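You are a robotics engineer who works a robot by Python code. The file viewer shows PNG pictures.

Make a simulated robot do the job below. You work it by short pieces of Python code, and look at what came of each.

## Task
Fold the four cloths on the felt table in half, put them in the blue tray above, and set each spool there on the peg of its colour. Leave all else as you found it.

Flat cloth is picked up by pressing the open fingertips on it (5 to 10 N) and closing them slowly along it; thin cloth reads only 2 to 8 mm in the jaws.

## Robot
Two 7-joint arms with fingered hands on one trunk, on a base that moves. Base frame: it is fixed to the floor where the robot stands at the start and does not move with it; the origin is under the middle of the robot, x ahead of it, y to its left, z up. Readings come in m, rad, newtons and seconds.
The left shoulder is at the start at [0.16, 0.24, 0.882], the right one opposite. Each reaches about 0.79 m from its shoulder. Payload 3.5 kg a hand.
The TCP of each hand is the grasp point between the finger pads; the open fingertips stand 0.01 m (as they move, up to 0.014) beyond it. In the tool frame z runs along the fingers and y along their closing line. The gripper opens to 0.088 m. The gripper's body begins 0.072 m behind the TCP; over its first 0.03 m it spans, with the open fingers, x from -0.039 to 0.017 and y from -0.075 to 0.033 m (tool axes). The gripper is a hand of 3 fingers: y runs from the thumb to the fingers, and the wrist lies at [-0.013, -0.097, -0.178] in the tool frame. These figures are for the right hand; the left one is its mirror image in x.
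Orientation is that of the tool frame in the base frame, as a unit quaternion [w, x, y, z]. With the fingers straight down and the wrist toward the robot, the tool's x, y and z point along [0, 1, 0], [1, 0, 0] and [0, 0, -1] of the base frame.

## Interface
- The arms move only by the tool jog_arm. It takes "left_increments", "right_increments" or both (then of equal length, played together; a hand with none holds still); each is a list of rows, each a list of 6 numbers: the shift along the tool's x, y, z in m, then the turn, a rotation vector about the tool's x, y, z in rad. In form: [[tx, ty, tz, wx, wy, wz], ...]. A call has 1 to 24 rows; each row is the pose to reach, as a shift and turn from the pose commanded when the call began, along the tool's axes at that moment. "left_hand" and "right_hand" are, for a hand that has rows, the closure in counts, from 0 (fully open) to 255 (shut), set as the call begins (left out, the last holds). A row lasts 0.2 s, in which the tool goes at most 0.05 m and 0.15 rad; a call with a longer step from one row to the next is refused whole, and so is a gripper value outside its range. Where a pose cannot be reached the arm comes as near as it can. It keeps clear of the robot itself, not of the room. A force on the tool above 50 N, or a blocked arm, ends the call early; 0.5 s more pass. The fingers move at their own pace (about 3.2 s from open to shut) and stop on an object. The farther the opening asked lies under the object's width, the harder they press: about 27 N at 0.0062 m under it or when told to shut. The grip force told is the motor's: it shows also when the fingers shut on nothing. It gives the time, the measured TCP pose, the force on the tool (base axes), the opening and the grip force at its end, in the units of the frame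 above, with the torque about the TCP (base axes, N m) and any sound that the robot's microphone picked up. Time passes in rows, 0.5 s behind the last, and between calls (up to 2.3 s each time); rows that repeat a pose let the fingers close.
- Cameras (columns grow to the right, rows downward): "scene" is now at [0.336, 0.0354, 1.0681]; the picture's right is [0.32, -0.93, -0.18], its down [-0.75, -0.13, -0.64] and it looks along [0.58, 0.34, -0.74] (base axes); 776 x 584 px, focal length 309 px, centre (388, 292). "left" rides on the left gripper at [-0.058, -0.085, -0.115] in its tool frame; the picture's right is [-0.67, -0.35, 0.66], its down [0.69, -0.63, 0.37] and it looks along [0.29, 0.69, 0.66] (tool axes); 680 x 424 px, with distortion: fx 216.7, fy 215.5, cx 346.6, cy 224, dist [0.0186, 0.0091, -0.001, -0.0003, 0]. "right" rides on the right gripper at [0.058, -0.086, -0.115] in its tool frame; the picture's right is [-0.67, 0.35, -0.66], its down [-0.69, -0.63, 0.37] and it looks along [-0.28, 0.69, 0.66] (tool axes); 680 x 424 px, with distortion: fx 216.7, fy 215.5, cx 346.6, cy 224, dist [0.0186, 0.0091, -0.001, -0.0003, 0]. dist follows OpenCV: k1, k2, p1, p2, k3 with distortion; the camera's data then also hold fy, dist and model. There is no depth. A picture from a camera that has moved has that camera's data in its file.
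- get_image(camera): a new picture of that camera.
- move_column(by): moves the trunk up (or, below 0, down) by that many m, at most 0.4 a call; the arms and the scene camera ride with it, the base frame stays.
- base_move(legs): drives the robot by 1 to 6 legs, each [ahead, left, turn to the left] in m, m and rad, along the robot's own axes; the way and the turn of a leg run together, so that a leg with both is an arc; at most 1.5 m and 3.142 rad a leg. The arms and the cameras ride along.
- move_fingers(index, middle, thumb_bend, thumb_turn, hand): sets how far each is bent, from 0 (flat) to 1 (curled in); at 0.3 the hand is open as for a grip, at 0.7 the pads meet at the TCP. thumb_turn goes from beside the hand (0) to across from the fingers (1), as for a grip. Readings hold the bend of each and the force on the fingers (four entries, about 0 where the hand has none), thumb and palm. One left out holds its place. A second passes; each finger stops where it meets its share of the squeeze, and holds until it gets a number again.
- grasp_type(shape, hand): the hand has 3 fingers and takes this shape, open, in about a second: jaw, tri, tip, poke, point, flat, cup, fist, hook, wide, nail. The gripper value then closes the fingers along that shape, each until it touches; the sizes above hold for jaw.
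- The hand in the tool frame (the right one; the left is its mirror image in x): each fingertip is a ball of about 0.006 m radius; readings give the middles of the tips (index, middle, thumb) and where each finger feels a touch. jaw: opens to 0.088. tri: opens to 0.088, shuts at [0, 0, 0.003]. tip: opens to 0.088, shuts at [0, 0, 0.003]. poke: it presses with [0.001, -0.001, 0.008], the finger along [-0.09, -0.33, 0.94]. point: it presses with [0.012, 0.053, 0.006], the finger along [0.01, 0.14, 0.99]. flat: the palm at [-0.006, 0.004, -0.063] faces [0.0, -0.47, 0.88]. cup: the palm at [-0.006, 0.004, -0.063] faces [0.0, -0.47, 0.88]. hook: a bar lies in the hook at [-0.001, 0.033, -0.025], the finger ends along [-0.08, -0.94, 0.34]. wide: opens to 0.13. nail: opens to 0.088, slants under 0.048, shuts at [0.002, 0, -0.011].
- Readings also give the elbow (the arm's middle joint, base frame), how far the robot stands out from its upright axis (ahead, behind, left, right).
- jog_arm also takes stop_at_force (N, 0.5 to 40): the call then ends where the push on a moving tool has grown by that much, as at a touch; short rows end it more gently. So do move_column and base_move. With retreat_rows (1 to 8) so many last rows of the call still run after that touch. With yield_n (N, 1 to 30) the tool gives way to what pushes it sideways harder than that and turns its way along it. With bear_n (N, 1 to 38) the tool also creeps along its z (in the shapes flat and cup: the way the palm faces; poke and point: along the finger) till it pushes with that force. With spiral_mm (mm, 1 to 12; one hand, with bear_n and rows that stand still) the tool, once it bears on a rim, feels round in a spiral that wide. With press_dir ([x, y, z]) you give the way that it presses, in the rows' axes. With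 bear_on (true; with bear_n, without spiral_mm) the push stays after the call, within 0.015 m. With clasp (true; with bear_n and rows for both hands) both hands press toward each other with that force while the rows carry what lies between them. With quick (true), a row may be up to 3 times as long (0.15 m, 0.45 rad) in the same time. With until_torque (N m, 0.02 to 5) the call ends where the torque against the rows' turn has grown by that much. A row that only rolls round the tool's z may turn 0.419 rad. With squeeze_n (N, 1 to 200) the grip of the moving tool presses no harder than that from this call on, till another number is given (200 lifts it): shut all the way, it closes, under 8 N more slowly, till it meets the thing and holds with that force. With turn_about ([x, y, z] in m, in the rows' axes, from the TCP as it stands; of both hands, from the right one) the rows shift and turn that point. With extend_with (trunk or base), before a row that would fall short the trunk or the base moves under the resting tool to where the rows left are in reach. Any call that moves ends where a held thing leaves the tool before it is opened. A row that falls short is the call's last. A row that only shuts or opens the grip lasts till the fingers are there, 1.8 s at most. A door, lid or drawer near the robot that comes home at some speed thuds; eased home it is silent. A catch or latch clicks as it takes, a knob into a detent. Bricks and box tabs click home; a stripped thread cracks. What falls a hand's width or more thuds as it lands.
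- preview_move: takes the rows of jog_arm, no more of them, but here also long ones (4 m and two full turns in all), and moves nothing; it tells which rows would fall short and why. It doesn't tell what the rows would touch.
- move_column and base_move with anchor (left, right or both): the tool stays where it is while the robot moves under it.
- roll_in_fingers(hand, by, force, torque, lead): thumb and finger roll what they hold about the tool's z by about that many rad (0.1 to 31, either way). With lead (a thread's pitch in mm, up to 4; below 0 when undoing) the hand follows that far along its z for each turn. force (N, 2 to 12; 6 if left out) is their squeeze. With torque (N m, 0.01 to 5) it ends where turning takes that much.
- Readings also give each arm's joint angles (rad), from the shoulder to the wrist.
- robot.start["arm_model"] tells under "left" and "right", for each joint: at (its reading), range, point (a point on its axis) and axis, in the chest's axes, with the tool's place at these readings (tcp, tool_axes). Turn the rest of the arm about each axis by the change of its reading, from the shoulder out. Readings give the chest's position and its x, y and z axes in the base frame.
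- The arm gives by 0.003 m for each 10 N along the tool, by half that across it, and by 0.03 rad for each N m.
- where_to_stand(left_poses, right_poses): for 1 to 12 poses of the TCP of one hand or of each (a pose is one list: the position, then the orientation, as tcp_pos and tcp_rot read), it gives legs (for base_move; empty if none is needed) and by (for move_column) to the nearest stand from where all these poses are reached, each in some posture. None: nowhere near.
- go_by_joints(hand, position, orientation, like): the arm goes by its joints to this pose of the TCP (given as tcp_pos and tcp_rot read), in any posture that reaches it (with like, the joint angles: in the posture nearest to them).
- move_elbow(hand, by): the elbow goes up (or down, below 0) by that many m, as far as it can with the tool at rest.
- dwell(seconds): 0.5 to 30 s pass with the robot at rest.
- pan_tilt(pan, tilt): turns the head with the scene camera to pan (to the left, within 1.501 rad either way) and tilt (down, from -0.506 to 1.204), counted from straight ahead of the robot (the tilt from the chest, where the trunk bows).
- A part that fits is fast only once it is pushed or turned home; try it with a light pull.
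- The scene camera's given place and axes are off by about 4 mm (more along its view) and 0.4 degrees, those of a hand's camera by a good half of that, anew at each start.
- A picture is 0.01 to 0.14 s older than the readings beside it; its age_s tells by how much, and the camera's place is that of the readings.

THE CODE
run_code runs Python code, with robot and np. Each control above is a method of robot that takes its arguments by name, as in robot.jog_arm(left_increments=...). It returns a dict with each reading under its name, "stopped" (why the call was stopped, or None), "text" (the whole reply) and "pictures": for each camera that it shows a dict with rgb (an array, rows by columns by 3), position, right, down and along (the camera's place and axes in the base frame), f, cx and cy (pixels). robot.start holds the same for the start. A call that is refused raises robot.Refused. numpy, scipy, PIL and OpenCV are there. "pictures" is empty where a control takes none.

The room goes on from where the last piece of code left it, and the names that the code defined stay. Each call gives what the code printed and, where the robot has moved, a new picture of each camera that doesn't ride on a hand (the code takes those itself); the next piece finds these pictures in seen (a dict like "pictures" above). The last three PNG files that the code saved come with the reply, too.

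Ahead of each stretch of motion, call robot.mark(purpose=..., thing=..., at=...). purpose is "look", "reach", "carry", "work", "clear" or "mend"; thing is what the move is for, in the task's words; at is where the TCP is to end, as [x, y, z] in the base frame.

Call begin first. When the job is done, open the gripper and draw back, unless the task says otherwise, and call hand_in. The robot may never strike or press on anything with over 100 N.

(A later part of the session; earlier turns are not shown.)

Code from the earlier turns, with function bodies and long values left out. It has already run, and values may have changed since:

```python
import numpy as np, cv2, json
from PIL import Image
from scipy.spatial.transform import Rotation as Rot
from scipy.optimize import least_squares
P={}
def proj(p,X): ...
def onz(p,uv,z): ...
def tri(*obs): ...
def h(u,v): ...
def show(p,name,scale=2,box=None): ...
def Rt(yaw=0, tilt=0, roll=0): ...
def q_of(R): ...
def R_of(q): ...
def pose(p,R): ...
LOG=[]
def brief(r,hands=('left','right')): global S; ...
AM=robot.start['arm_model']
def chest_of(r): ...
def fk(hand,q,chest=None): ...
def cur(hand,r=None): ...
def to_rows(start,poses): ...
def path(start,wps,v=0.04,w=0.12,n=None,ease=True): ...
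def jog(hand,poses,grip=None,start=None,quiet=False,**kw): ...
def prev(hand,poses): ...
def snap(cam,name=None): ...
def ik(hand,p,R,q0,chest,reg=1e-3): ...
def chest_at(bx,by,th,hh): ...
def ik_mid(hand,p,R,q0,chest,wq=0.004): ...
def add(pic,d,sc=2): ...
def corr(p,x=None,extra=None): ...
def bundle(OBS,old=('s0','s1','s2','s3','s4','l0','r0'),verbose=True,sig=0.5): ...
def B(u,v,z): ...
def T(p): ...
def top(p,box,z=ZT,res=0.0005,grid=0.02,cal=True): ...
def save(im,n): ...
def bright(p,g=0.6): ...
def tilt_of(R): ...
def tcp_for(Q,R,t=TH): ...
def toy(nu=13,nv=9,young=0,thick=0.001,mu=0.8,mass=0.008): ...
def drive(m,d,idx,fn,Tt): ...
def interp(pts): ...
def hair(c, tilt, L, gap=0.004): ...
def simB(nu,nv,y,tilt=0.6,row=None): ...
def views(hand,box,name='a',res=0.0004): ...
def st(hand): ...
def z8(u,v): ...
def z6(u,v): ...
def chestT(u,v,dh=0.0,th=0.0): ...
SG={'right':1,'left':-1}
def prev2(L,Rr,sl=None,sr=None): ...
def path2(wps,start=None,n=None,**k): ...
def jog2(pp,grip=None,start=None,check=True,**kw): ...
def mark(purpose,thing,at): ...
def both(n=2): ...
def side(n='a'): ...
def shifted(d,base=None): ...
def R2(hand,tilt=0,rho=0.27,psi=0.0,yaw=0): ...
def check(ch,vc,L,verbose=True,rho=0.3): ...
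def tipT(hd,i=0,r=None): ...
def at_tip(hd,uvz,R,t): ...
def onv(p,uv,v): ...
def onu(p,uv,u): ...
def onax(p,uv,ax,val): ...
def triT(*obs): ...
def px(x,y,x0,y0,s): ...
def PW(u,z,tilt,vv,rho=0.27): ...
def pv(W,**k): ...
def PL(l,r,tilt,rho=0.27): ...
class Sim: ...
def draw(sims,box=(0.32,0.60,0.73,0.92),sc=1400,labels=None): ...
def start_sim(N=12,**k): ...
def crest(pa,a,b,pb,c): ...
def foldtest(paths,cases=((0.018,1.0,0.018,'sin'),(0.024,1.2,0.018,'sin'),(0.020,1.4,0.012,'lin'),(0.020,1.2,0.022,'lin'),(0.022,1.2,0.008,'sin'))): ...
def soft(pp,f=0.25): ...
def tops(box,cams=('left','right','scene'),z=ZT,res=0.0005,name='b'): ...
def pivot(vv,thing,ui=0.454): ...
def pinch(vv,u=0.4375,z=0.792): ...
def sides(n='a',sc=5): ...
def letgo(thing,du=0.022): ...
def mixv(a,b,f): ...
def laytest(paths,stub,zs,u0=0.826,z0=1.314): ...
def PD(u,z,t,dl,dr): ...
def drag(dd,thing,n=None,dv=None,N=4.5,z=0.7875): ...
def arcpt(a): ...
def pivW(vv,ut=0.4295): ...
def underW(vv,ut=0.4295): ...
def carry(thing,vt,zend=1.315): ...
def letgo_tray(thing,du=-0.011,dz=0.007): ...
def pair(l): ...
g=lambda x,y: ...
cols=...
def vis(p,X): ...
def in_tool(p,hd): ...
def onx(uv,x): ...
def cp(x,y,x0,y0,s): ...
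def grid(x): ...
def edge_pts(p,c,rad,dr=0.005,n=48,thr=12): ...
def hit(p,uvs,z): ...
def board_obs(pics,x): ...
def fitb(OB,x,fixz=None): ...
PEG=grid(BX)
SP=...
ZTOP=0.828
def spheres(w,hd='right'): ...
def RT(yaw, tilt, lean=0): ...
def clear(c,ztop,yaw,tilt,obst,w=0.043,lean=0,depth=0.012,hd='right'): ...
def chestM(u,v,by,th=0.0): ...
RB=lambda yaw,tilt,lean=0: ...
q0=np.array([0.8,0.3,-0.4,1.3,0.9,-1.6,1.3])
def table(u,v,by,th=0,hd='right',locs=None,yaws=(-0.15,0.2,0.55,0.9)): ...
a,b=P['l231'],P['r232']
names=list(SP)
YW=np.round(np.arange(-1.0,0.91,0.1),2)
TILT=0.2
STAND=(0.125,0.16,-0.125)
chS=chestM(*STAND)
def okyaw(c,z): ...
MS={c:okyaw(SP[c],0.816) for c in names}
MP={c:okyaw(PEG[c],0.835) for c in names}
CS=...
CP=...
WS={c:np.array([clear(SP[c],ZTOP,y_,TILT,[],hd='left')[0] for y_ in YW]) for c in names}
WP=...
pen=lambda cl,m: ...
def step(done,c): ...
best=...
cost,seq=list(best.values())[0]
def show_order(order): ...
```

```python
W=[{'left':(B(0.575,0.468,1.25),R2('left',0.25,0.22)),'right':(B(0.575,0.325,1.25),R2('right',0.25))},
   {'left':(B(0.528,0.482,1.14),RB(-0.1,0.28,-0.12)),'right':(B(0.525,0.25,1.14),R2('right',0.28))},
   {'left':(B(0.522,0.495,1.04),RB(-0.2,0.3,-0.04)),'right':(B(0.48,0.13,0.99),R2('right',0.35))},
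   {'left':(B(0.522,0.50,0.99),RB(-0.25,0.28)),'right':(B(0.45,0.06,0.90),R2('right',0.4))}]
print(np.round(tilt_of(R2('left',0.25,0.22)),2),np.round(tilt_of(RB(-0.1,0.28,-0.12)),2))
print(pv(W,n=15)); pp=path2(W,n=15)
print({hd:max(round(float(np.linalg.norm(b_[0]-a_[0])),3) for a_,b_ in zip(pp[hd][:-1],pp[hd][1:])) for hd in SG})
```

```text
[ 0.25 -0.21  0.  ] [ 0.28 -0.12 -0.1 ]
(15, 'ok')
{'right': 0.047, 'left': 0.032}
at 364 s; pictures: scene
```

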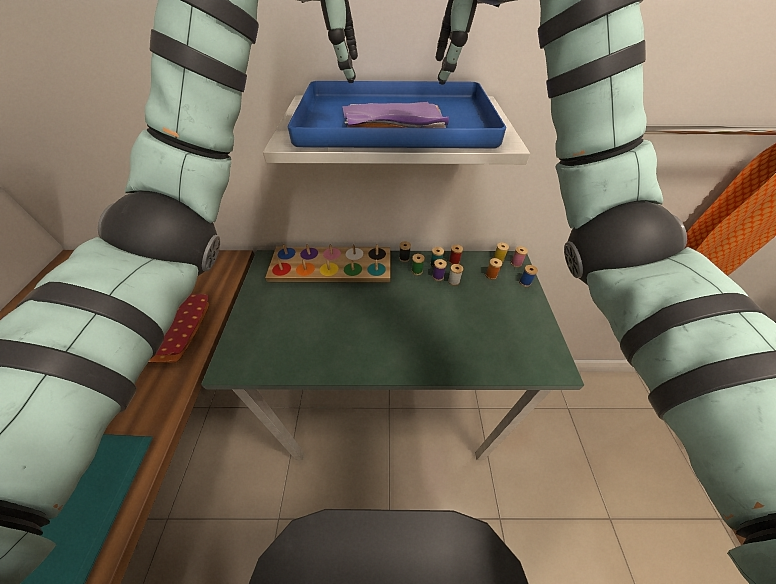

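```python
mark('clear','purple cloth',W[-1]['left'][0])
r=jog2(pp)
mark('reach','white spool',B(0.7392,0.2361,0.816))
r=brief(robot.base_move(legs=[[0.088,-0.243,0]]))
print(T(np.r_[S['robot x, y, heading'][:2],0]))
for hd in SG: st(hd); print(T(S[hd+'_elbow']))
```

```text
t 368.4 stopped None base [0.0158, 0.404, 0.052] chest [0.017, 0.4053, 1.1844]
  left pos [0.4961, 0.5261, 0.9897] rot [0.107, 0.767, 0.627, 0.089] F [-0.9, -1.1, 1.4] w 0.0419 gf 0.1 elbow [0.243, 0.79, 0.9951]
    q [0.733, 0.607, -0.583, 2.206, 0.908, -1.848, 1.374] ff [0.0, 0.1, 0.1, 0.0, 0.0, 0.1] tips [[0.0003, 0.0273, 0.0027], [0.0068, -0.0035, -0.04], [0.0001, -0.0273, 0.0033]]
  right pos [0.4463, 0.0823, 0.9012] rot [0.038, 0.649, 0.724, 0.231] F [0.0, 2.6, 0.0] w 0.043 gf 0.1 elbow [0.03, 0.038, 0.911]
    q [-0.138, 0.4, 0.375, 2.197, 1.197, -1.215, 0.274] ff [0.0, 0.0, 0.0, 0.1, 0.0, 0.0] tips [[0.0002, 0.0283, 0.0028], [-0.0067, -0.0031, -0.0403], [0.0, -0.029, 0.002]]
  > left joints allow a turn about the tool's z of: [5.236, -1.222]
  > right joints allow a turn about the tool's z of: [1.222, -4.538]
  bend [0.5, 0.94, 0.52, 1.0] T [0.5223 0.5001 0.9897] Fm None tq [0.21, -0.02, 0.18] tilt/roll/yaw [ 0.279  0.002 -0.252]
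  bend [0.5, 0.93, 0.5, 1.0] T [0.4499 0.0594 0.9012] Fm None tq [-0.08, -0.17, -0.07] tilt/roll/yaw [0.394 0.247 0.004]
t 370.7 stopped None base [0.1116, 0.1704, 0.057] chest [0.1197, 0.1698, 1.1844]
  left pos [0.5986, 0.2907, 0.9898] rot [0.106, 0.767, 0.627, 0.089] F [-1.5, 0.1, 0.5] w 0.0419 gf 0.0 elbow [0.345, 0.555, 0.995]
    q [0.733, 0.607, -0.583, 2.208, 0.909, -1.85, 1.375] ff [0.0, 0.1, 0.0, 0.0, 0.0, 0.1] tips [[0.0003, 0.0273, 0.0027], [0.0068, -0.0035, -0.04], [0.0001, -0.0273, 0.0033]]
  right pos [0.5492, -0.1524, 0.9004] rot [0.039, 0.649, 0.723, 0.233] F [1.6, 0.6, -0.9] w 0.043 gf 0.1 elbow [0.131, -0.194, 0.91]
    q [-0.14, 0.394, 0.375, 2.197, 1.194, -1.204, 0.265] ff [0.0, 0.0, 0.0, 0.0, 0.1, 0.0] tips [[0.0002, 0.0283, 0.0028], [-0.0067, -0.0031, -0.0403], [0.0, -0.029, 0.002]]
[0.1201 0.1645 0.    ]
  bend [0.5, 0.93, 0.5, 1.0] T [ 0.5407 -0.1802  0.9004] Fm None tq [0.23, -0.13, 0.19] tilt/roll/yaw [0.398 0.249 0.002]
[ 0.1209 -0.2004  0.91  ]
  bend [0.5, 0.94, 0.52, 1.0] T [0.6126 0.2598 0.9898] Fm None tq [0.04, -0.08, 0.13] tilt/roll/yaw [ 0.278  0.004 -0.252]
[0.3728 0.5367 0.995 ]
at 371 s; pictures: scene
```

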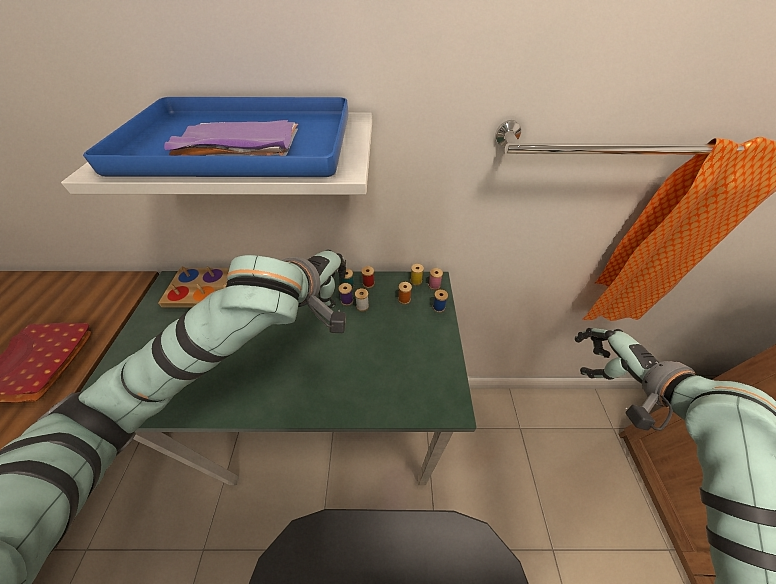

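```python
a0=snap('left')
r=brief(robot.move_column(by=-0.12))
r=brief(robot.grasp_type(shape='tri',hand='left'),('left',))
for hd in SG: st(hd); print(T(S[hd+'_elbow']))
a=snap('left'); b=snap('right'); show(np.vstack([bright(a0),bright(a)]),'a',2)
```

```text
saved l249
t 372.8 stopped None base [0.1116, 0.1706, 0.059] chest [0.1659, 0.1734, 1.0563]
  left pos [0.5972, 0.2912, 0.8715] rot [0.107, 0.767, 0.627, 0.088] F [-0.2, -0.2, 0.6] w 0.0419 gf 0.1 elbow [0.359, 0.492, 0.801]
    q [0.714, 0.354, -0.368, 2.386, 0.935, -2.201, 1.29] ff [0.1, 0.0, 0.0, 0.1, 0.1, 0.0] tips [[0.0003, 0.0273, 0.0027], [0.0068, -0.0035, -0.04], [0.0001, -0.0273, 0.0033]]
  right pos [0.5476, -0.1515, 0.782] rot [0.04, 0.649, 0.723, 0.232] F [1.5, 2.1, -1.2] w 0.043 gf 0.1 elbow [0.12, -0.3, 0.884]
    q [-0.333, 0.853, 0.297, 2.337, 0.995, -0.724, 0.592] ff [0.0, 0.1, 0.0, 0.0, 0.1, 0.0] tips [[0.0002, 0.0283, 0.0028], [-0.0067, -0.0031, -0.0403], [0.0, -0.029, 0.002]]
t 373.6 stopped None base [0.1116, 0.1706, 0.059] chest [0.1665, 0.1736, 1.0563]
  left pos [0.598, 0.2915, 0.8703] rot [0.106, 0.767, 0.627, 0.087] F [-0.1, -0.2, -0.2] w 0.0811 gf 0.1 elbow [0.358, 0.493, 0.801]
    q [0.714, 0.356, -0.37, 2.384, 0.934, -2.197, 1.29] ff [0.1, 0.0, 0.0, 0.0, 0.0, 0.1] tips [[-0.0064, 0.0489, 0.003], [0.0077, 0.0449, 0.0036], [-0.0006, -0.0489, 0.002]]
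  bend [0.5, 0.93, 0.5, 1.0] T [ 0.5401 -0.1793  0.7809] Fm None tq [0.08, -0.05, 0.06] tilt/roll/yaw [0.397 0.247 0.002]
[ 0.1046 -0.3057  0.883 ]
  bend [0.31, 0.34, 0.33, 0.98] T [0.6121 0.2606 0.8703] Fm None tq [0.14, 0.02, 0.08] tilt/roll/yaw [ 0.275  0.001 -0.251]
[0.3827 0.4741 0.801 ]
saved l250
saved r251
at 374 s; pictures: scene, a.png
```

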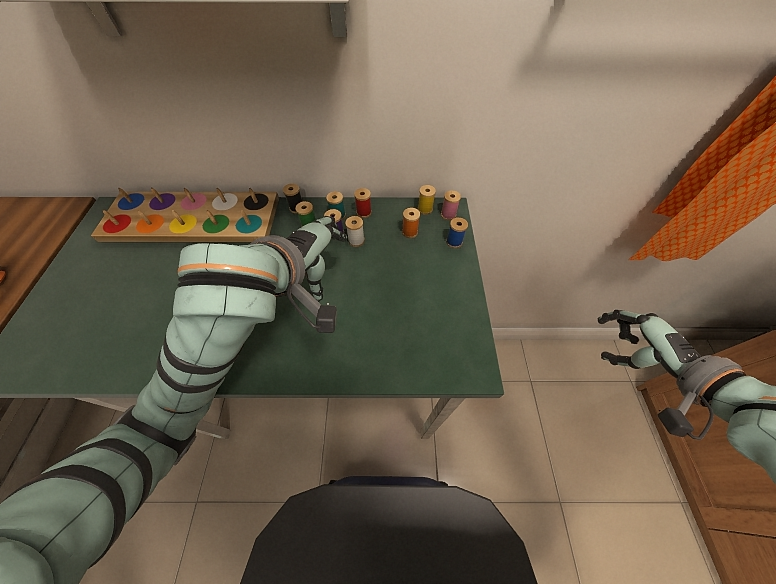

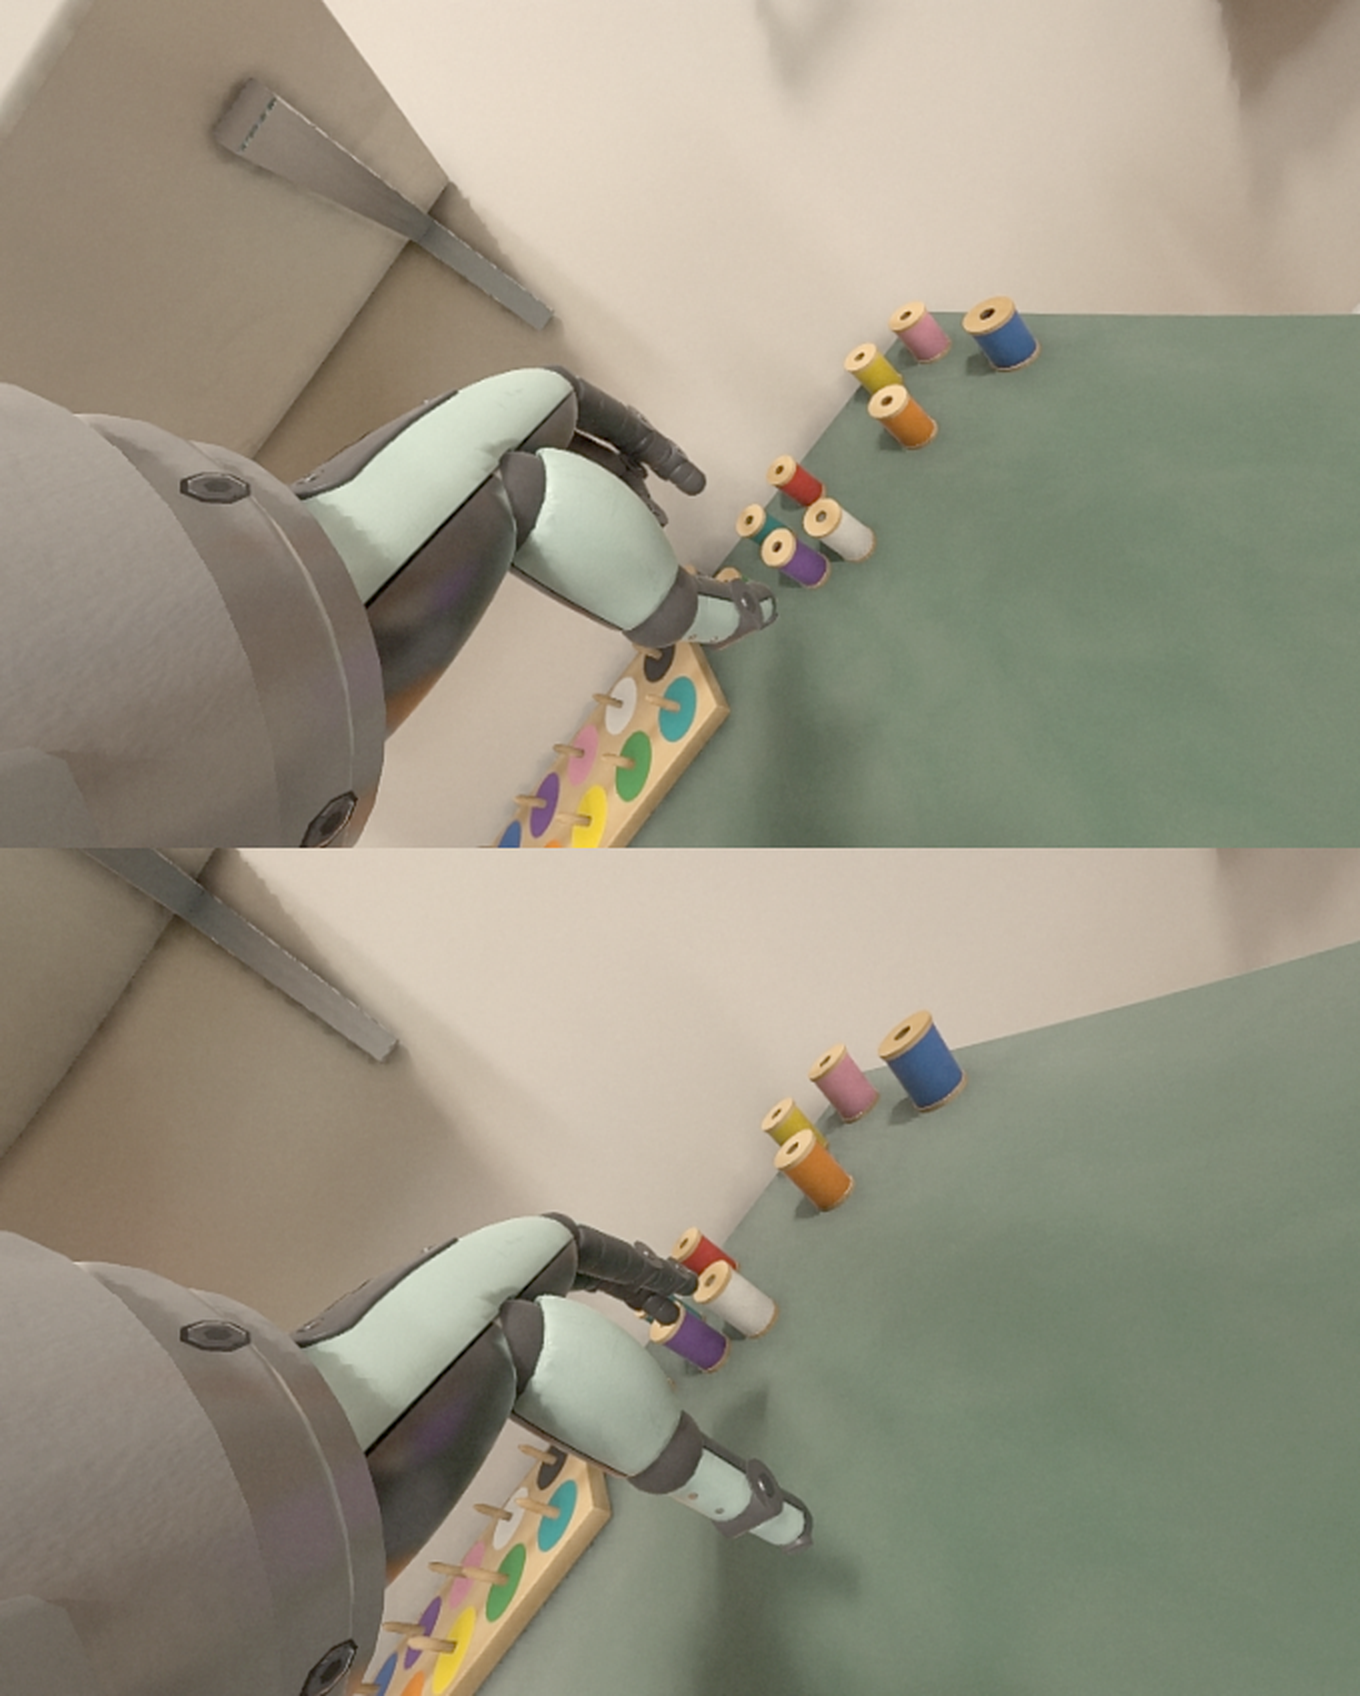

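```python
ch=chest_of(S); q=np.array(S['left_joint angles'])
t,R,pts,axs=fk('left',q,ch); print(np.round(T(t),3)); print(np.round([T(p_) for p_ in pts],3)); print(T(S['left_elbow']))
def edge_d(pts):
    e=T(pts[3]); w=T(pts[5]); s=T(pts[1]); d=[]
    for a_,b_ in((s,e),(e,w)):
        X=a_+(b_-a_)*np.linspace(0,1,21)[:,None]
        d.append(np.hypot(np.maximum(0.441-X[:,0],0),np.maximum(X[:,2]-0.779,0)).min())
    return round(min(d),3)
def ik_el(hand,p,R,q0,chest,ez):
    rg=np.array(AM[hand]['range']); q0=np.clip(q0,rg[:,0]+1e-3,rg[:,1]-1e-3)
    def f(q):
        t,Rr,pts,_=fk(hand,q,chest)
        return np.r_[t-p,0.2*Rot.from_matrix(Rr@R.T).as_rotvec(),0.1*(pts[3][2]-ez),1e-3*(q-q0)]
    s=least_squares(f,q0,bounds=(rg[:,0],rg[:,1])); return s.x,np.linalg.norm(s.fun[:6])
qq=q.copy()
for ez in (0.80,0.81,0.82,0.84,0.87,0.9,0.93,0.96):
    qq,e=ik_el('left',t,R,qq,ch,ez); pts=fk('left',qq,ch)[2]; print(ez,np.round(T(pts[3]),3),edge_d(pts),np.round(qq,2),round(e,4))
print('lowest elbows at work poses')
for nm,c,z,y_ in[('white',SP['white'],0.816,-0.3),('green',SP['green'],0.816,-0.1),('p teal',PEG['teal'],0.835,-0.3),('p green',PEG['green'],0.835,0),('blue',SP['blue'],0.816,-0.4)]:
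    qq,e=ik_el('left',B(c[0],c[1],z),RB(y_,0.2),q,ch,0.7); pts=fk('left',qq,ch)[2]; print(nm,np.round(T(pts[3]),3),edge_d(pts),np.round(qq,2),round(e,4))
```

```text
[0.608 0.26  0.873]
[[0.208 0.337 1.047]
 [0.222 0.403 1.048]
 [0.263 0.428 0.972]
 [0.381 0.472 0.801]
 [0.429 0.416 0.862]
 [0.474 0.307 1.017]
 [0.516 0.296 0.984]]
[0.3827 0.4741 0.801 ]
0.8 [0.381 0.471 0.8  ] 0.064 [ 0.71  0.35 -0.37  2.38  0.93 -2.2   1.28] 0.0
0.81 [0.388 0.487 0.81 ] 0.061 [ 0.74  0.41 -0.4   2.39  0.96 -2.18  1.34] 0.0
0.82 [0.395 0.501 0.82 ] 0.062 [ 0.76  0.47 -0.43  2.39  0.98 -2.16  1.4 ] 0.0
0.84 [0.406 0.523 0.84 ] 0.07 [ 0.81  0.57 -0.5   2.39  1.   -2.11  1.48] 0.0
0.87 [0.419 0.548 0.87 ] 0.093 [ 0.88  0.69 -0.59  2.39  1.03 -2.04  1.59] 0.0
0.9 [0.43  0.566 0.9  ] 0.121 [ 0.96  0.8  -0.68  2.4   1.04 -1.97  1.68] 0.0
0.93 [0.44  0.579 0.93 ] 0.151 [ 1.05  0.88 -0.78  2.4   1.04 -1.91  1.75] 0.0
0.96 [0.447 0.587 0.96 ] 0.181 [ 1.14  0.96 -0.89  2.41  1.04 -1.84  1.82] 0.0
lowest elbows at work poses
white [0.393 0.354 0.804] 0.048 [ 0.82 -0.05 -0.03  1.76  0.55 -1.73  0.53] 0.0009
green [0.409 0.385 0.811] 0.045 [ 0.86  0.05  0.14  1.69  0.52 -1.69  0.52] 0.001
p teal [0.415 0.445 0.819] 0.048 [ 0.85  0.22  0.4   1.7   0.97 -1.85  0.21] 0.0011
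p green [0.409 0.458 0.817] 0.049 [ 0.82  0.25  0.45  1.71  0.77 -1.79  0.35] 0.0011
blue [0.411 0.266 0.854] 0.081 [ 1.05 -0.29 -0.22  1.32  0.25 -1.49  0.66] 0.0018
at 374 s; pictures: none, as the robot has not moved
```

```python
mark('reach','white spool',B(0.7392,0.2361,0.816))
r=brief(robot.move_elbow(hand='left',by=0.15),('left',))
print(T(S['left_elbow'])); st('left')
```

```text
t 375.3 stopped None base [0.1116, 0.1706, 0.059] chest [0.167, 0.1739, 1.0555]
  left pos [0.5981, 0.2926, 0.8706] rot [0.107, 0.765, 0.628, 0.091] F [0.1, -1.9, -0.1] w 0.0818 gf 0.0 elbow [0.417, 0.608, 0.947]
    q [1.107, 0.932, -0.85, 2.41, 1.04, -1.876, 1.805] ff [0.0, 0.0, 0.0, 0.1, 0.1, 0.0] tips [[-0.007, 0.0485, 0.0035], [0.0064, 0.0503, 0.0026], [-0.0009, -0.0502, 0.0002]]
[0.4475 0.586  0.947 ]
  bend [0.31, 0.3, 0.35, 0.97] T [0.6122 0.2617 0.8706] Fm None tq [0.37, -0.06, 0.21] tilt/roll/yaw [ 0.282  0.005 -0.248]
at 375 s; pictures: scene
```

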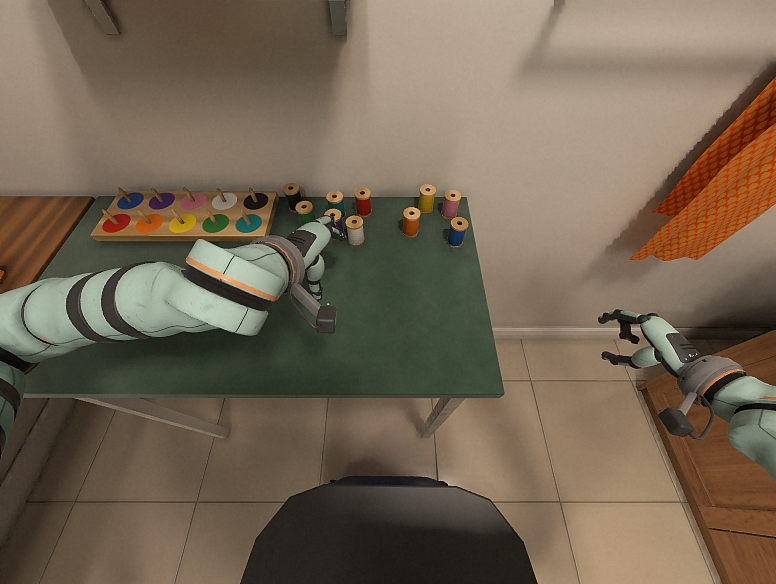

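```python
a=snap('left'); s=snap('scene')
box=(0.70,0.87,0.0,0.42)
def marktop(p,box,z,pts,res=0.0004,rad=0.016):
    im=np.clip(255*(top(p,box,z=z,res=res,grid=0)/255.)**0.75,0,255).astype('u1').copy()
    for c in pts:
        xx=(box[3]-c[1])/res; yy=(box[1]-c[0])/res
        cv2.circle(im,(int(xx*16),int(yy*16)),int(rad/res*16),(0,255,0),1,cv2.LINE_AA,4); cv2.drawMarker(im,(int(round(xx)),int(round(yy))),(0,255,0),cv2.MARKER_CROSS,7,1)
    return im
save(np.vstack([marktop(p,box,0.828,SP.values()) for p in (P['l249'],a,s,P['l231'])]),'a')
```

```text
saved l252
saved s253
at 377 s; pictures: a.png
```

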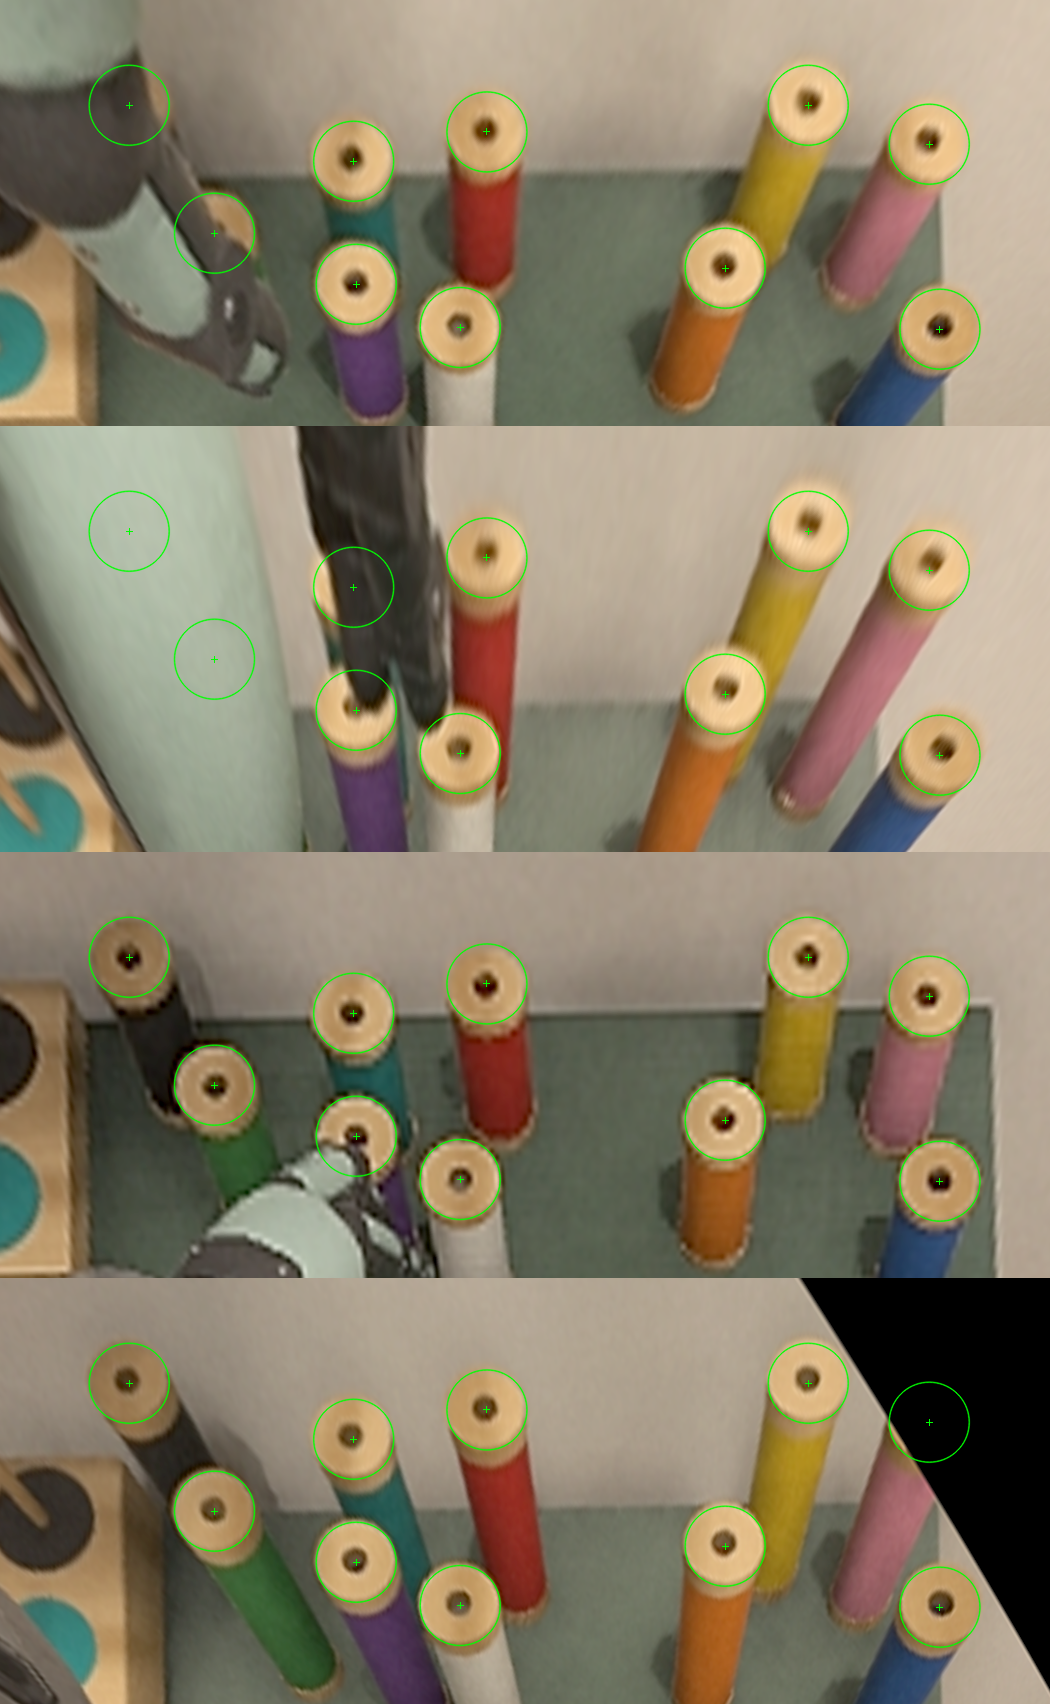

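```python
ZTOP=0.829; OFF=np.array([0,0.0005,0.003]); DEP=0.015
def gpose(c,ztop,yaw,tilt=TILT,off=None):
    R=RB(yaw,tilt); return B(c[0],c[1],ztop-DEP)-R@(OFF if off is None else off),R
def up(P_,dz,du=0,dv=0): return (P_[0]+B(du,dv,dz),P_[1])
def go(poses,grip=None,**kw):
    rows=to_rows(cur('left'),poses)
    t=robot.preview_move(left_increments=rows)['text']
    if 'every row is in reach' not in t: raise RuntimeError(t)
    a_={'left_increments':rows}
    if grip is not None: a_['left_hand']=int(grip)
    r=robot.jog_arm(**a_,**kw)
    global S; S=r; LOG.append({k:v for k,v in r.items() if k!='pictures'})
    print('t',r['time_s'],'stopped',r['stopped'],'TCP',T(r['left_tcp_pos']),'err mm',np.round(1000*(T(r['left_tcp_pos'])-T(poses[-1][0])),1),'F',r['left_force'],'w',r['left_gripper_width'],'gf',r['left_grip_force'],'elbow',T(r['left_elbow']))
    print('   ff',r['left_finger forces'],'tips',r['left_fingertips'],'rot',np.round(tilt_of(cur('left')[1]),3),'q',r['left_joint angles'])
    std=('time_s','left_','right_','trunk travel','robot x','stands out','chest ','head pan','left joints','right joints')
    for l in r['text'].split('\n'):
        if not l.startswith(std) or 'touch' in l: print('  >',l)
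    return r
G=gpose(SP['white'],ZTOP,-0.3)
ps=path(cur('left'),[up(G,0.052,-0.035,0.006),up(G,0.036)],n=8)
mark('reach','white spool',G[0])
r=go(ps,grip=128)
a=snap('left'); show(bright(a),'a',4,(240,160,500,400))
save(marktop(a,(0.70,0.85,0.17,0.33),ZTOP,SP.values(),res=0.0002),'b')
```

```text
t 379.6 stopped None TCP [0.738  0.2356 0.8512] err mm [-0.2 -0.8 -1.6] F [-0.8, -0.9, 0.6] w 0.044 gf 0.0 elbow [0.484 0.537 0.954]
   ff [0.0, 0.1, 0.0, 0.1, 0.1, 0.0] tips [[-0.0072, 0.0278, 0.0023], [0.0071, 0.0287, 0.0027], [0.0003, -0.0283, 0.0016]] rot [ 0.198  0.001 -0.305] q [1.25, 0.775, -0.864, 1.84, 1.033, -1.485, 1.347]
saved l254
at 380 s; pictures: scene, a.png, b.png
```

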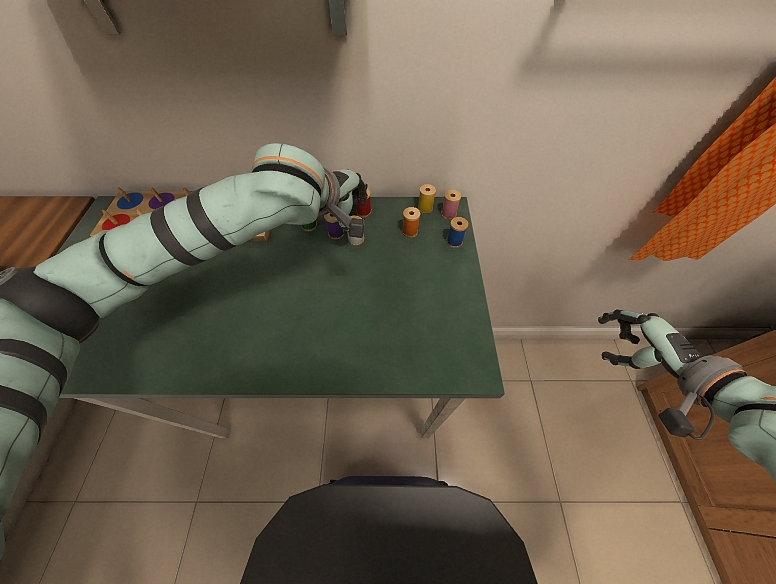

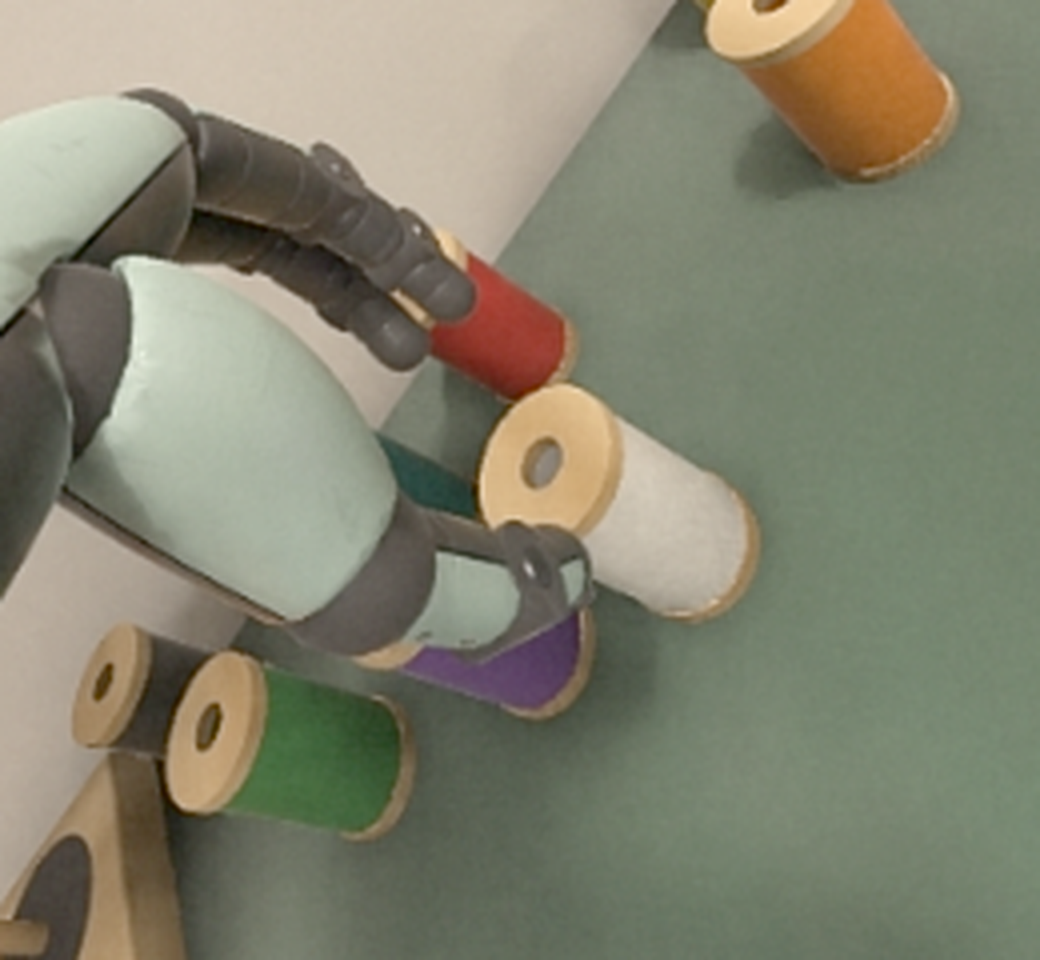

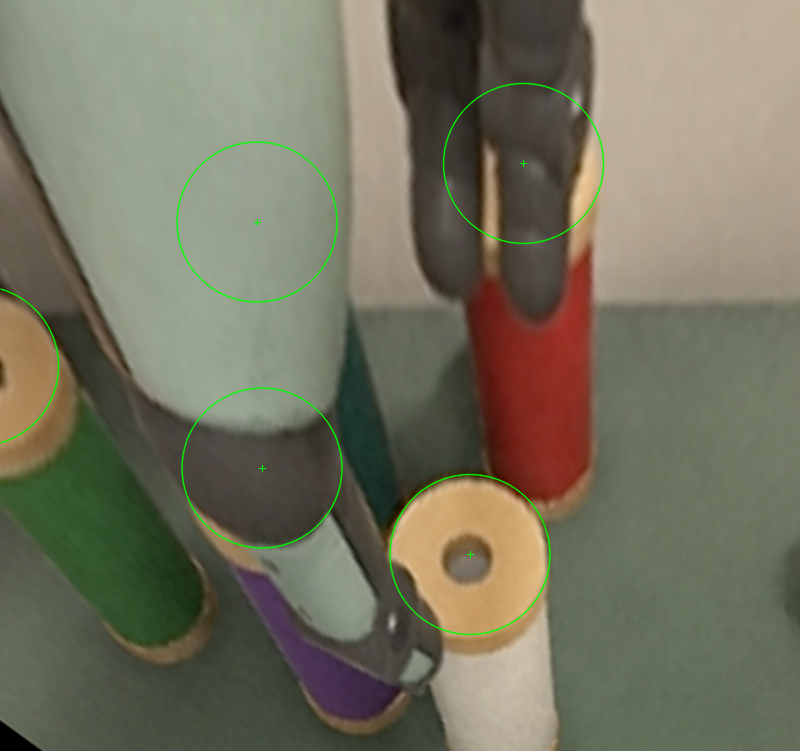

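```python
def overlay(p,box,sc,circles=(),balls=(),lines=(),name='a'):
    pc=corr(p); x0,y0,x1,y1=box
    im=np.array(Image.fromarray(bright(p)).crop(box).resize(((x1-x0)*sc,(y1-y0)*sc),Image.LANCZOS))
    tp=lambda uv: np.round(((np.array(uv).reshape(-1,2)-[x0,y0]+0.5)*sc-0.5)*16).astype('i4')
    for c,rad,Rm,col in circles:
        an=np.linspace(0,2*np.pi,48); X=c+rad*(np.outer(np.cos(an),Rm[:,0])+np.outer(np.sin(an),Rm[:,1]))
        cv2.polylines(im,[tp(proj(pc,X))],False,col,1,cv2.LINE_AA,4)
    for c,rad,col in balls:
        d=c-pc['position']; d/=np.linalg.norm(d); e1=np.cross(d,[0,0,1.]); e1/=np.linalg.norm(e1); e2=np.cross(d,e1)
        an=np.linspace(0,2*np.pi,32); X=c+rad*(np.outer(np.cos(an),e1)+np.outer(np.sin(an),e2))
        cv2.polylines(im,[tp(proj(pc,X))],False,col,1,cv2.LINE_AA,4)
    for X,col in lines: cv2.polylines(im,[tp(proj(pc,np.array(X)))],False,col,1,cv2.LINE_AA,4)
    if name: save(im,name)
    return im
I3=np.eye(3); GR=(0,255,0); RD=(255,0,0); CY=(0,255,255)
pos,R=cur('left')
c=np.array([0.7392,0.2366])
overlay(a,(320,210,440,330),9,circles=[(B(*c,0.8283),0.016,I3,GR),(B(*c,0.8283),0.005,I3,GR),(B(*c,0.7795),0.016,I3,GR)],balls=[(pos+R@np.array(t),0.006,RD) for t in S['left_fingertips']]);
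```

```text
at 380 s; pictures: a.png
```

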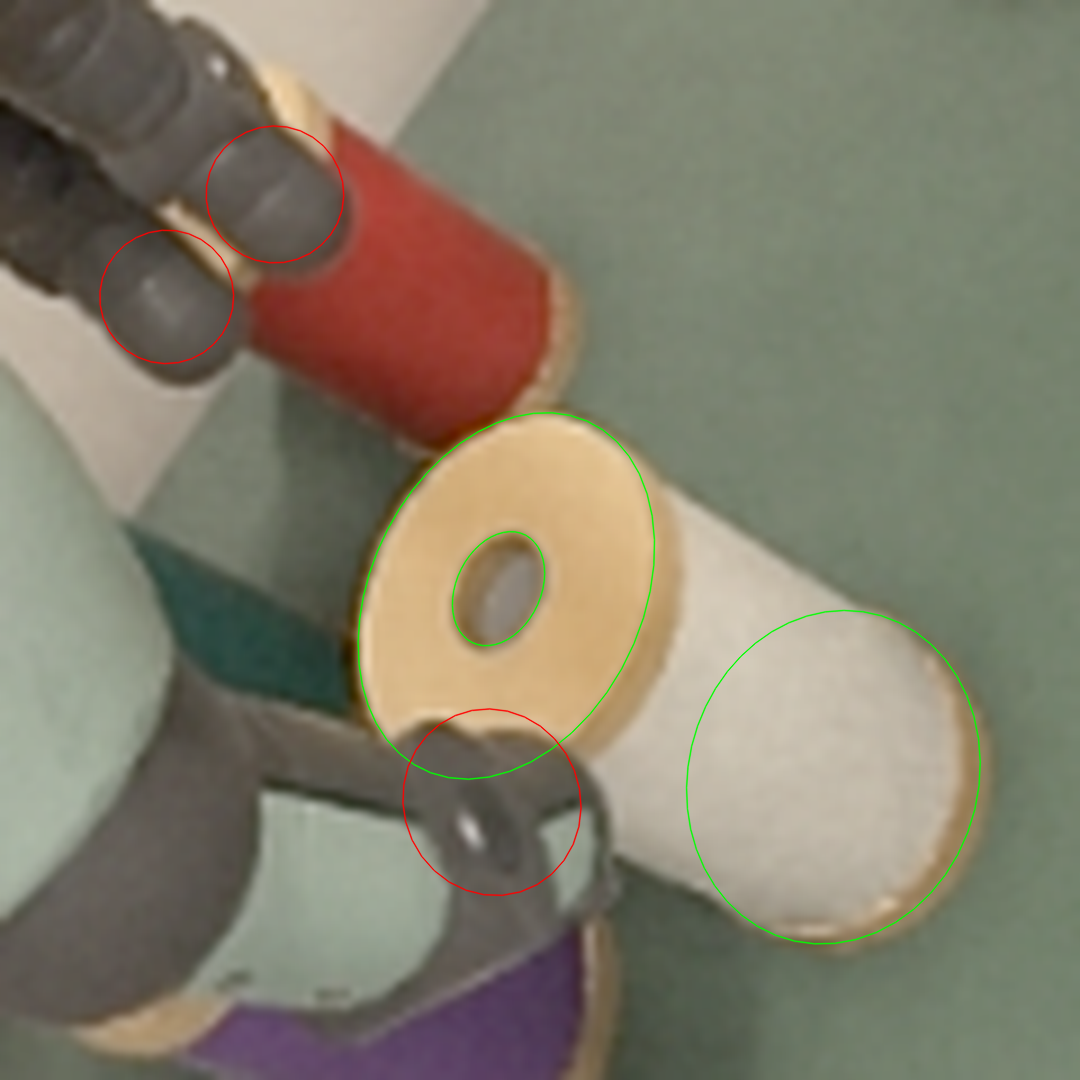

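```python
ZTOP=0.8283; HS=0.050; SP['white']=(0.7392,0.2366)
G=gpose(SP['white'],ZTOP,-0.3)
p0=cur('left')
ps=[(G[0]+B(0,0,dz),G[1]) for dz in (0.028,0.016,0.006,0.001,0)]
r=go(ps)
a0=snap('left')
r=go([cur('left')]*4,grip=255,squeeze_n=6)
a=snap('left')
ims=[]
for p in (a0,a):
    pos,R=cur('left',p['S']); c=SP['white']
    ims.append(overlay(p,(310,210,420,330),8,circles=[(B(*c,ZTOP),0.016,I3,GR),(B(*c,ZTOP),0.005,I3,GR),(B(*c,ZTOP-HS),0.016,I3,GR)],balls=[(pos+R@np.array(t),0.006,RD) for t in p['S']['left_fingertips']],name=None))
save(np.hstack(ims),'a')
```

```text
t 380.9 stopped None TCP [0.738  0.2366 0.8167] err mm [-0.1 -0.3  0.6] F [-0.5, -0.6, -0.2] w 0.044 gf 0.2 elbow [0.475  0.5365 0.935 ]
   ff [0.0, 0.0, 0.0, 0.0, 0.0, 0.0] tips [[-0.0072, 0.0278, 0.0023], [0.0071, 0.0287, 0.0027], [0.0003, -0.0283, 0.0016]] rot [ 0.201  0.001 -0.302] q [1.187, 0.754, -0.888, 1.813, 0.932, -1.41, 1.326]
saved l255
t 383.0 stopped None TCP [0.738  0.2367 0.8168] err mm [0.  0.1 0.1] F [-0.5, -0.7, -0.3] w 0.0263 gf 4.9 elbow [0.476  0.5364 0.935 ]
   ff [1.9, 1.8, 0.0, 0.0, 3.8, 0.1] tips [[-0.0064, 0.0191, 0.0038], [0.0062, 0.0183, 0.0028], [0.0, -0.0201, 0.002]] rot [ 0.201  0.001 -0.302] q [1.187, 0.754, -0.888, 1.813, 0.932, -1.41, 1.326]
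  > left_touch: [[-0.0061, 0.0147, 0.0028], [0.0038, 0.0146, 0.004], [0.0006, -0.0168, 0.0025]]
saved l256
at 383 s; pictures: scene, a.png
```

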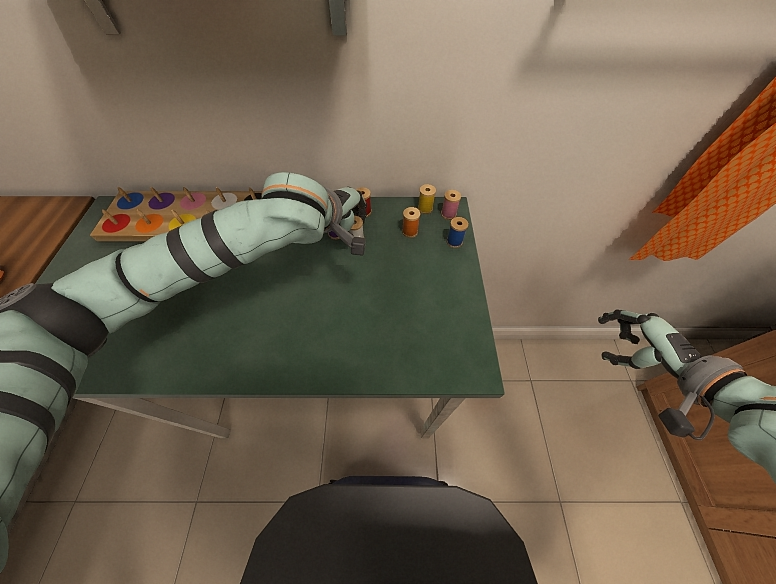

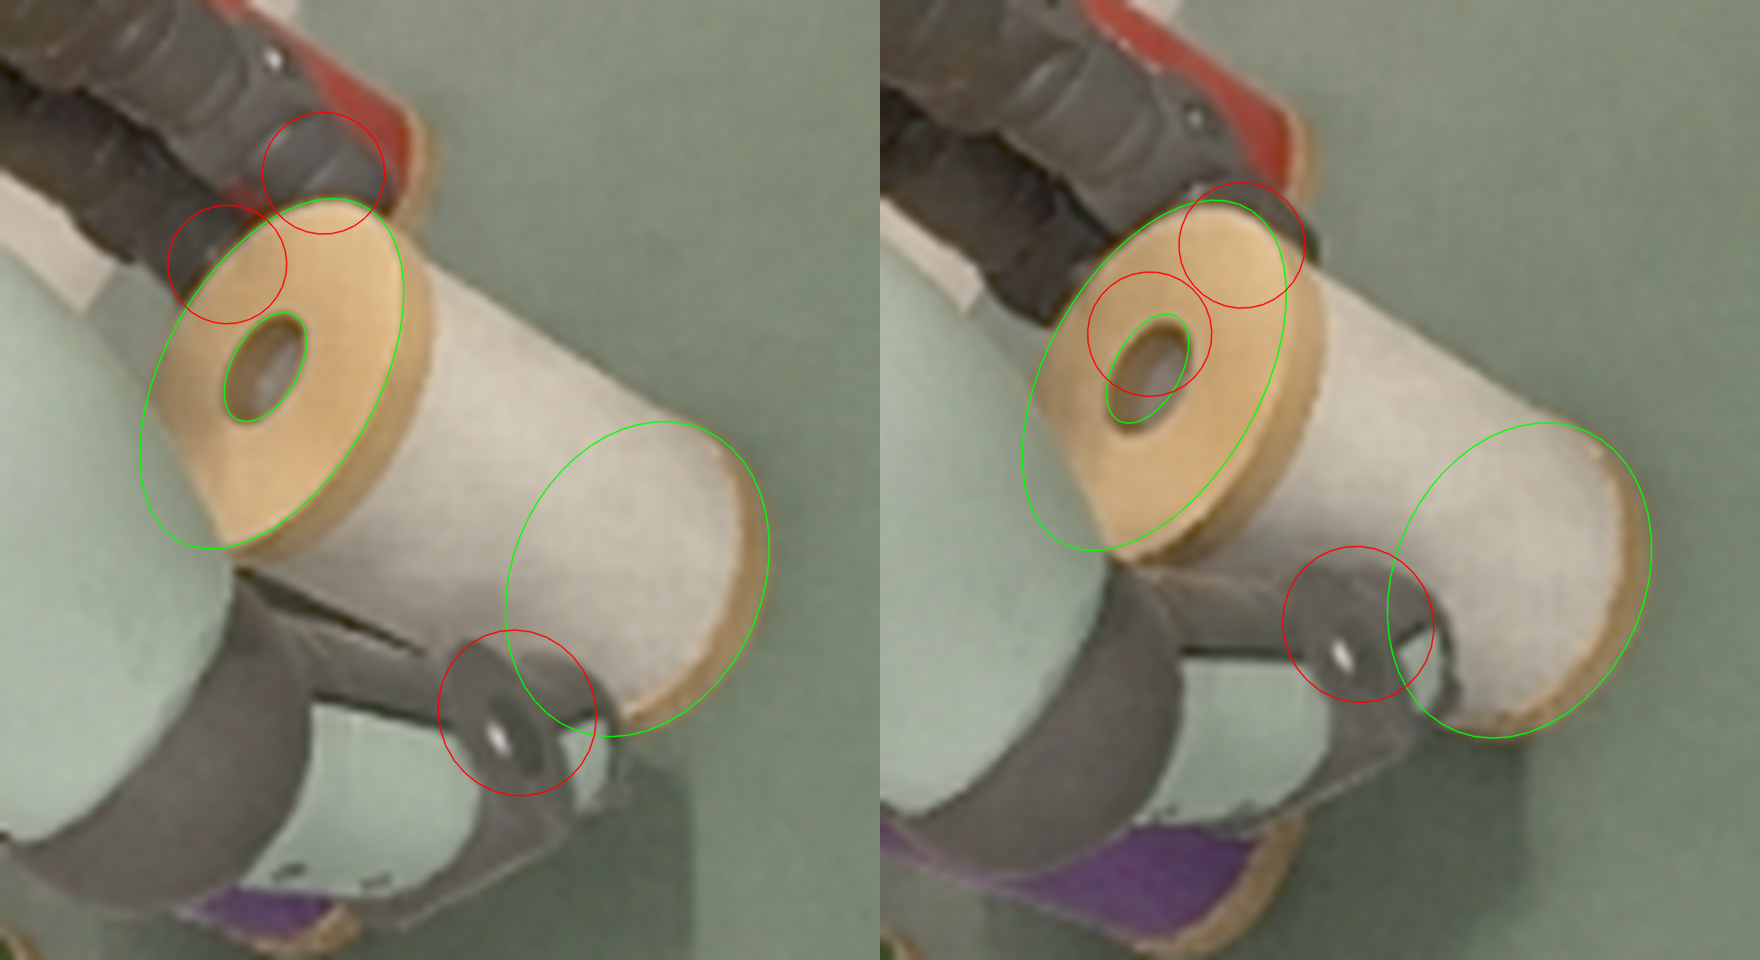

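```python
def hold_of(c):
    p,R=cur('left'); return dict(b=R.T@(B(c[0],c[1],ZTOP-HS)-p), ax=R.T@np.array([0,0,1.]))
HOLD=hold_of(SP['white'])
def ppose(c,zb,yaw,tilt=TILT):
    R=RB(yaw,tilt); return B(c[0],c[1],zb)-R@HOLD['b'],R
def carry_path(c0,c1,y0,y1,zt=0.852,zend=0.840,v=0.04):
    c0=np.array(c0[:2]);c1=np.array(c1[:2]); d=c1-c0; L=np.linalg.norm(d); e=d/L; f=lambda s_:(c0+e*s_, y0+(y1-y0)*np.clip((s_-0.01)/(L-0.03),0,1))
    W=[ppose(c0,0.812,y0),ppose(f(0.004)[0],zt-0.008,y0)]
    if L>0.1: W+=[ppose(f(0.04)[0],zt+0.004,f(0.04)[1]),ppose(f(L-0.04)[0],zt+0.004,f(L-0.04)[1])]
    else: W+=[ppose(f(L/2)[0],zt+0.003,f(L/2)[1])]
    W+=[ppose(f(L-0.006)[0],zt-0.001,y1),ppose(c1,zend,y1)]
    ps=path(cur('left'),W,v=v,w=0.11)
    return ps
ps=carry_path(SP['white'],PEG['white'],-0.3,0.0)
print(len(ps)); print(np.round([T(p_+R_@HOLD['b']) for p_,R_ in ps],3))
```

```text
11
[[0.739 0.237 0.802]
 [0.74  0.238 0.833]
 [0.745 0.254 0.852]
 [0.756 0.291 0.856]
 [0.767 0.327 0.856]
 [0.779 0.364 0.856]
 [0.79  0.401 0.856]
 [0.801 0.436 0.856]
 [0.811 0.467 0.856]
 [0.82  0.496 0.854]
 [0.824 0.51  0.84 ]]
at 383 s; pictures: none, as the robot has not moved
```

```python
ps=carry_path(SP['white'],PEG['white'],-0.3,0.0,v=0.034)
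ps=ps[:-1]+[(ps[-1][0]+0.25*(ps[-2][0]-ps[-1][0]),ps[-1][1]),ps[-1]]
mark('carry','white spool',ppose(PEG['white'],0.798,0.0)[0])
r=go(ps)
def look_peg(c,name='a'):
    a=snap('left'); pos,R=cur('left'); b=pos+R@HOLD['b']; ax=R@HOLD['ax']
    circ=[(b,0.016,I3,GR),(b+ax*HS,0.005,I3,GR),(b+ax*HS,0.016,I3,GR)]; lines=[]
    for k in PEG:
        circ.append((B(*PEG[k]),0.025,I3,CY)); lines.append(([B(*PEG[k]),B(*PEG[k])+[0,0,0.035]],RD))
    overlay(a,(290,205,460,400),7,circles=circ,lines=lines,name=name); return a
a=look_peg('white')
```

```text
t 386.8 stopped None TCP [0.8231 0.5104 0.8772] err mm [-0.   0.3 -1.3] F [0.1, -1.0, 0.3] w 0.0251 gf 6.3 elbow [0.4255 0.6271 0.996 ]
   ff [3.0, 2.2, 0.1, 0.0, 4.9, 0.0] tips [[-0.0069, 0.018, 0.0028], [0.0062, 0.0183, 0.0028], [0.0002, -0.0194, 0.0028]] rot [0.194 0.002 0.004] q [1.131, 1.134, -0.644, 1.463, 1.232, -1.168, 0.894]
  > left_touch: [[-0.0064, 0.0152, 0.003], [0.0042, 0.0155, 0.0022], [-0.0004, -0.0154, 0.0031]]
saved l257
at 387 s; pictures: scene, a.png
```

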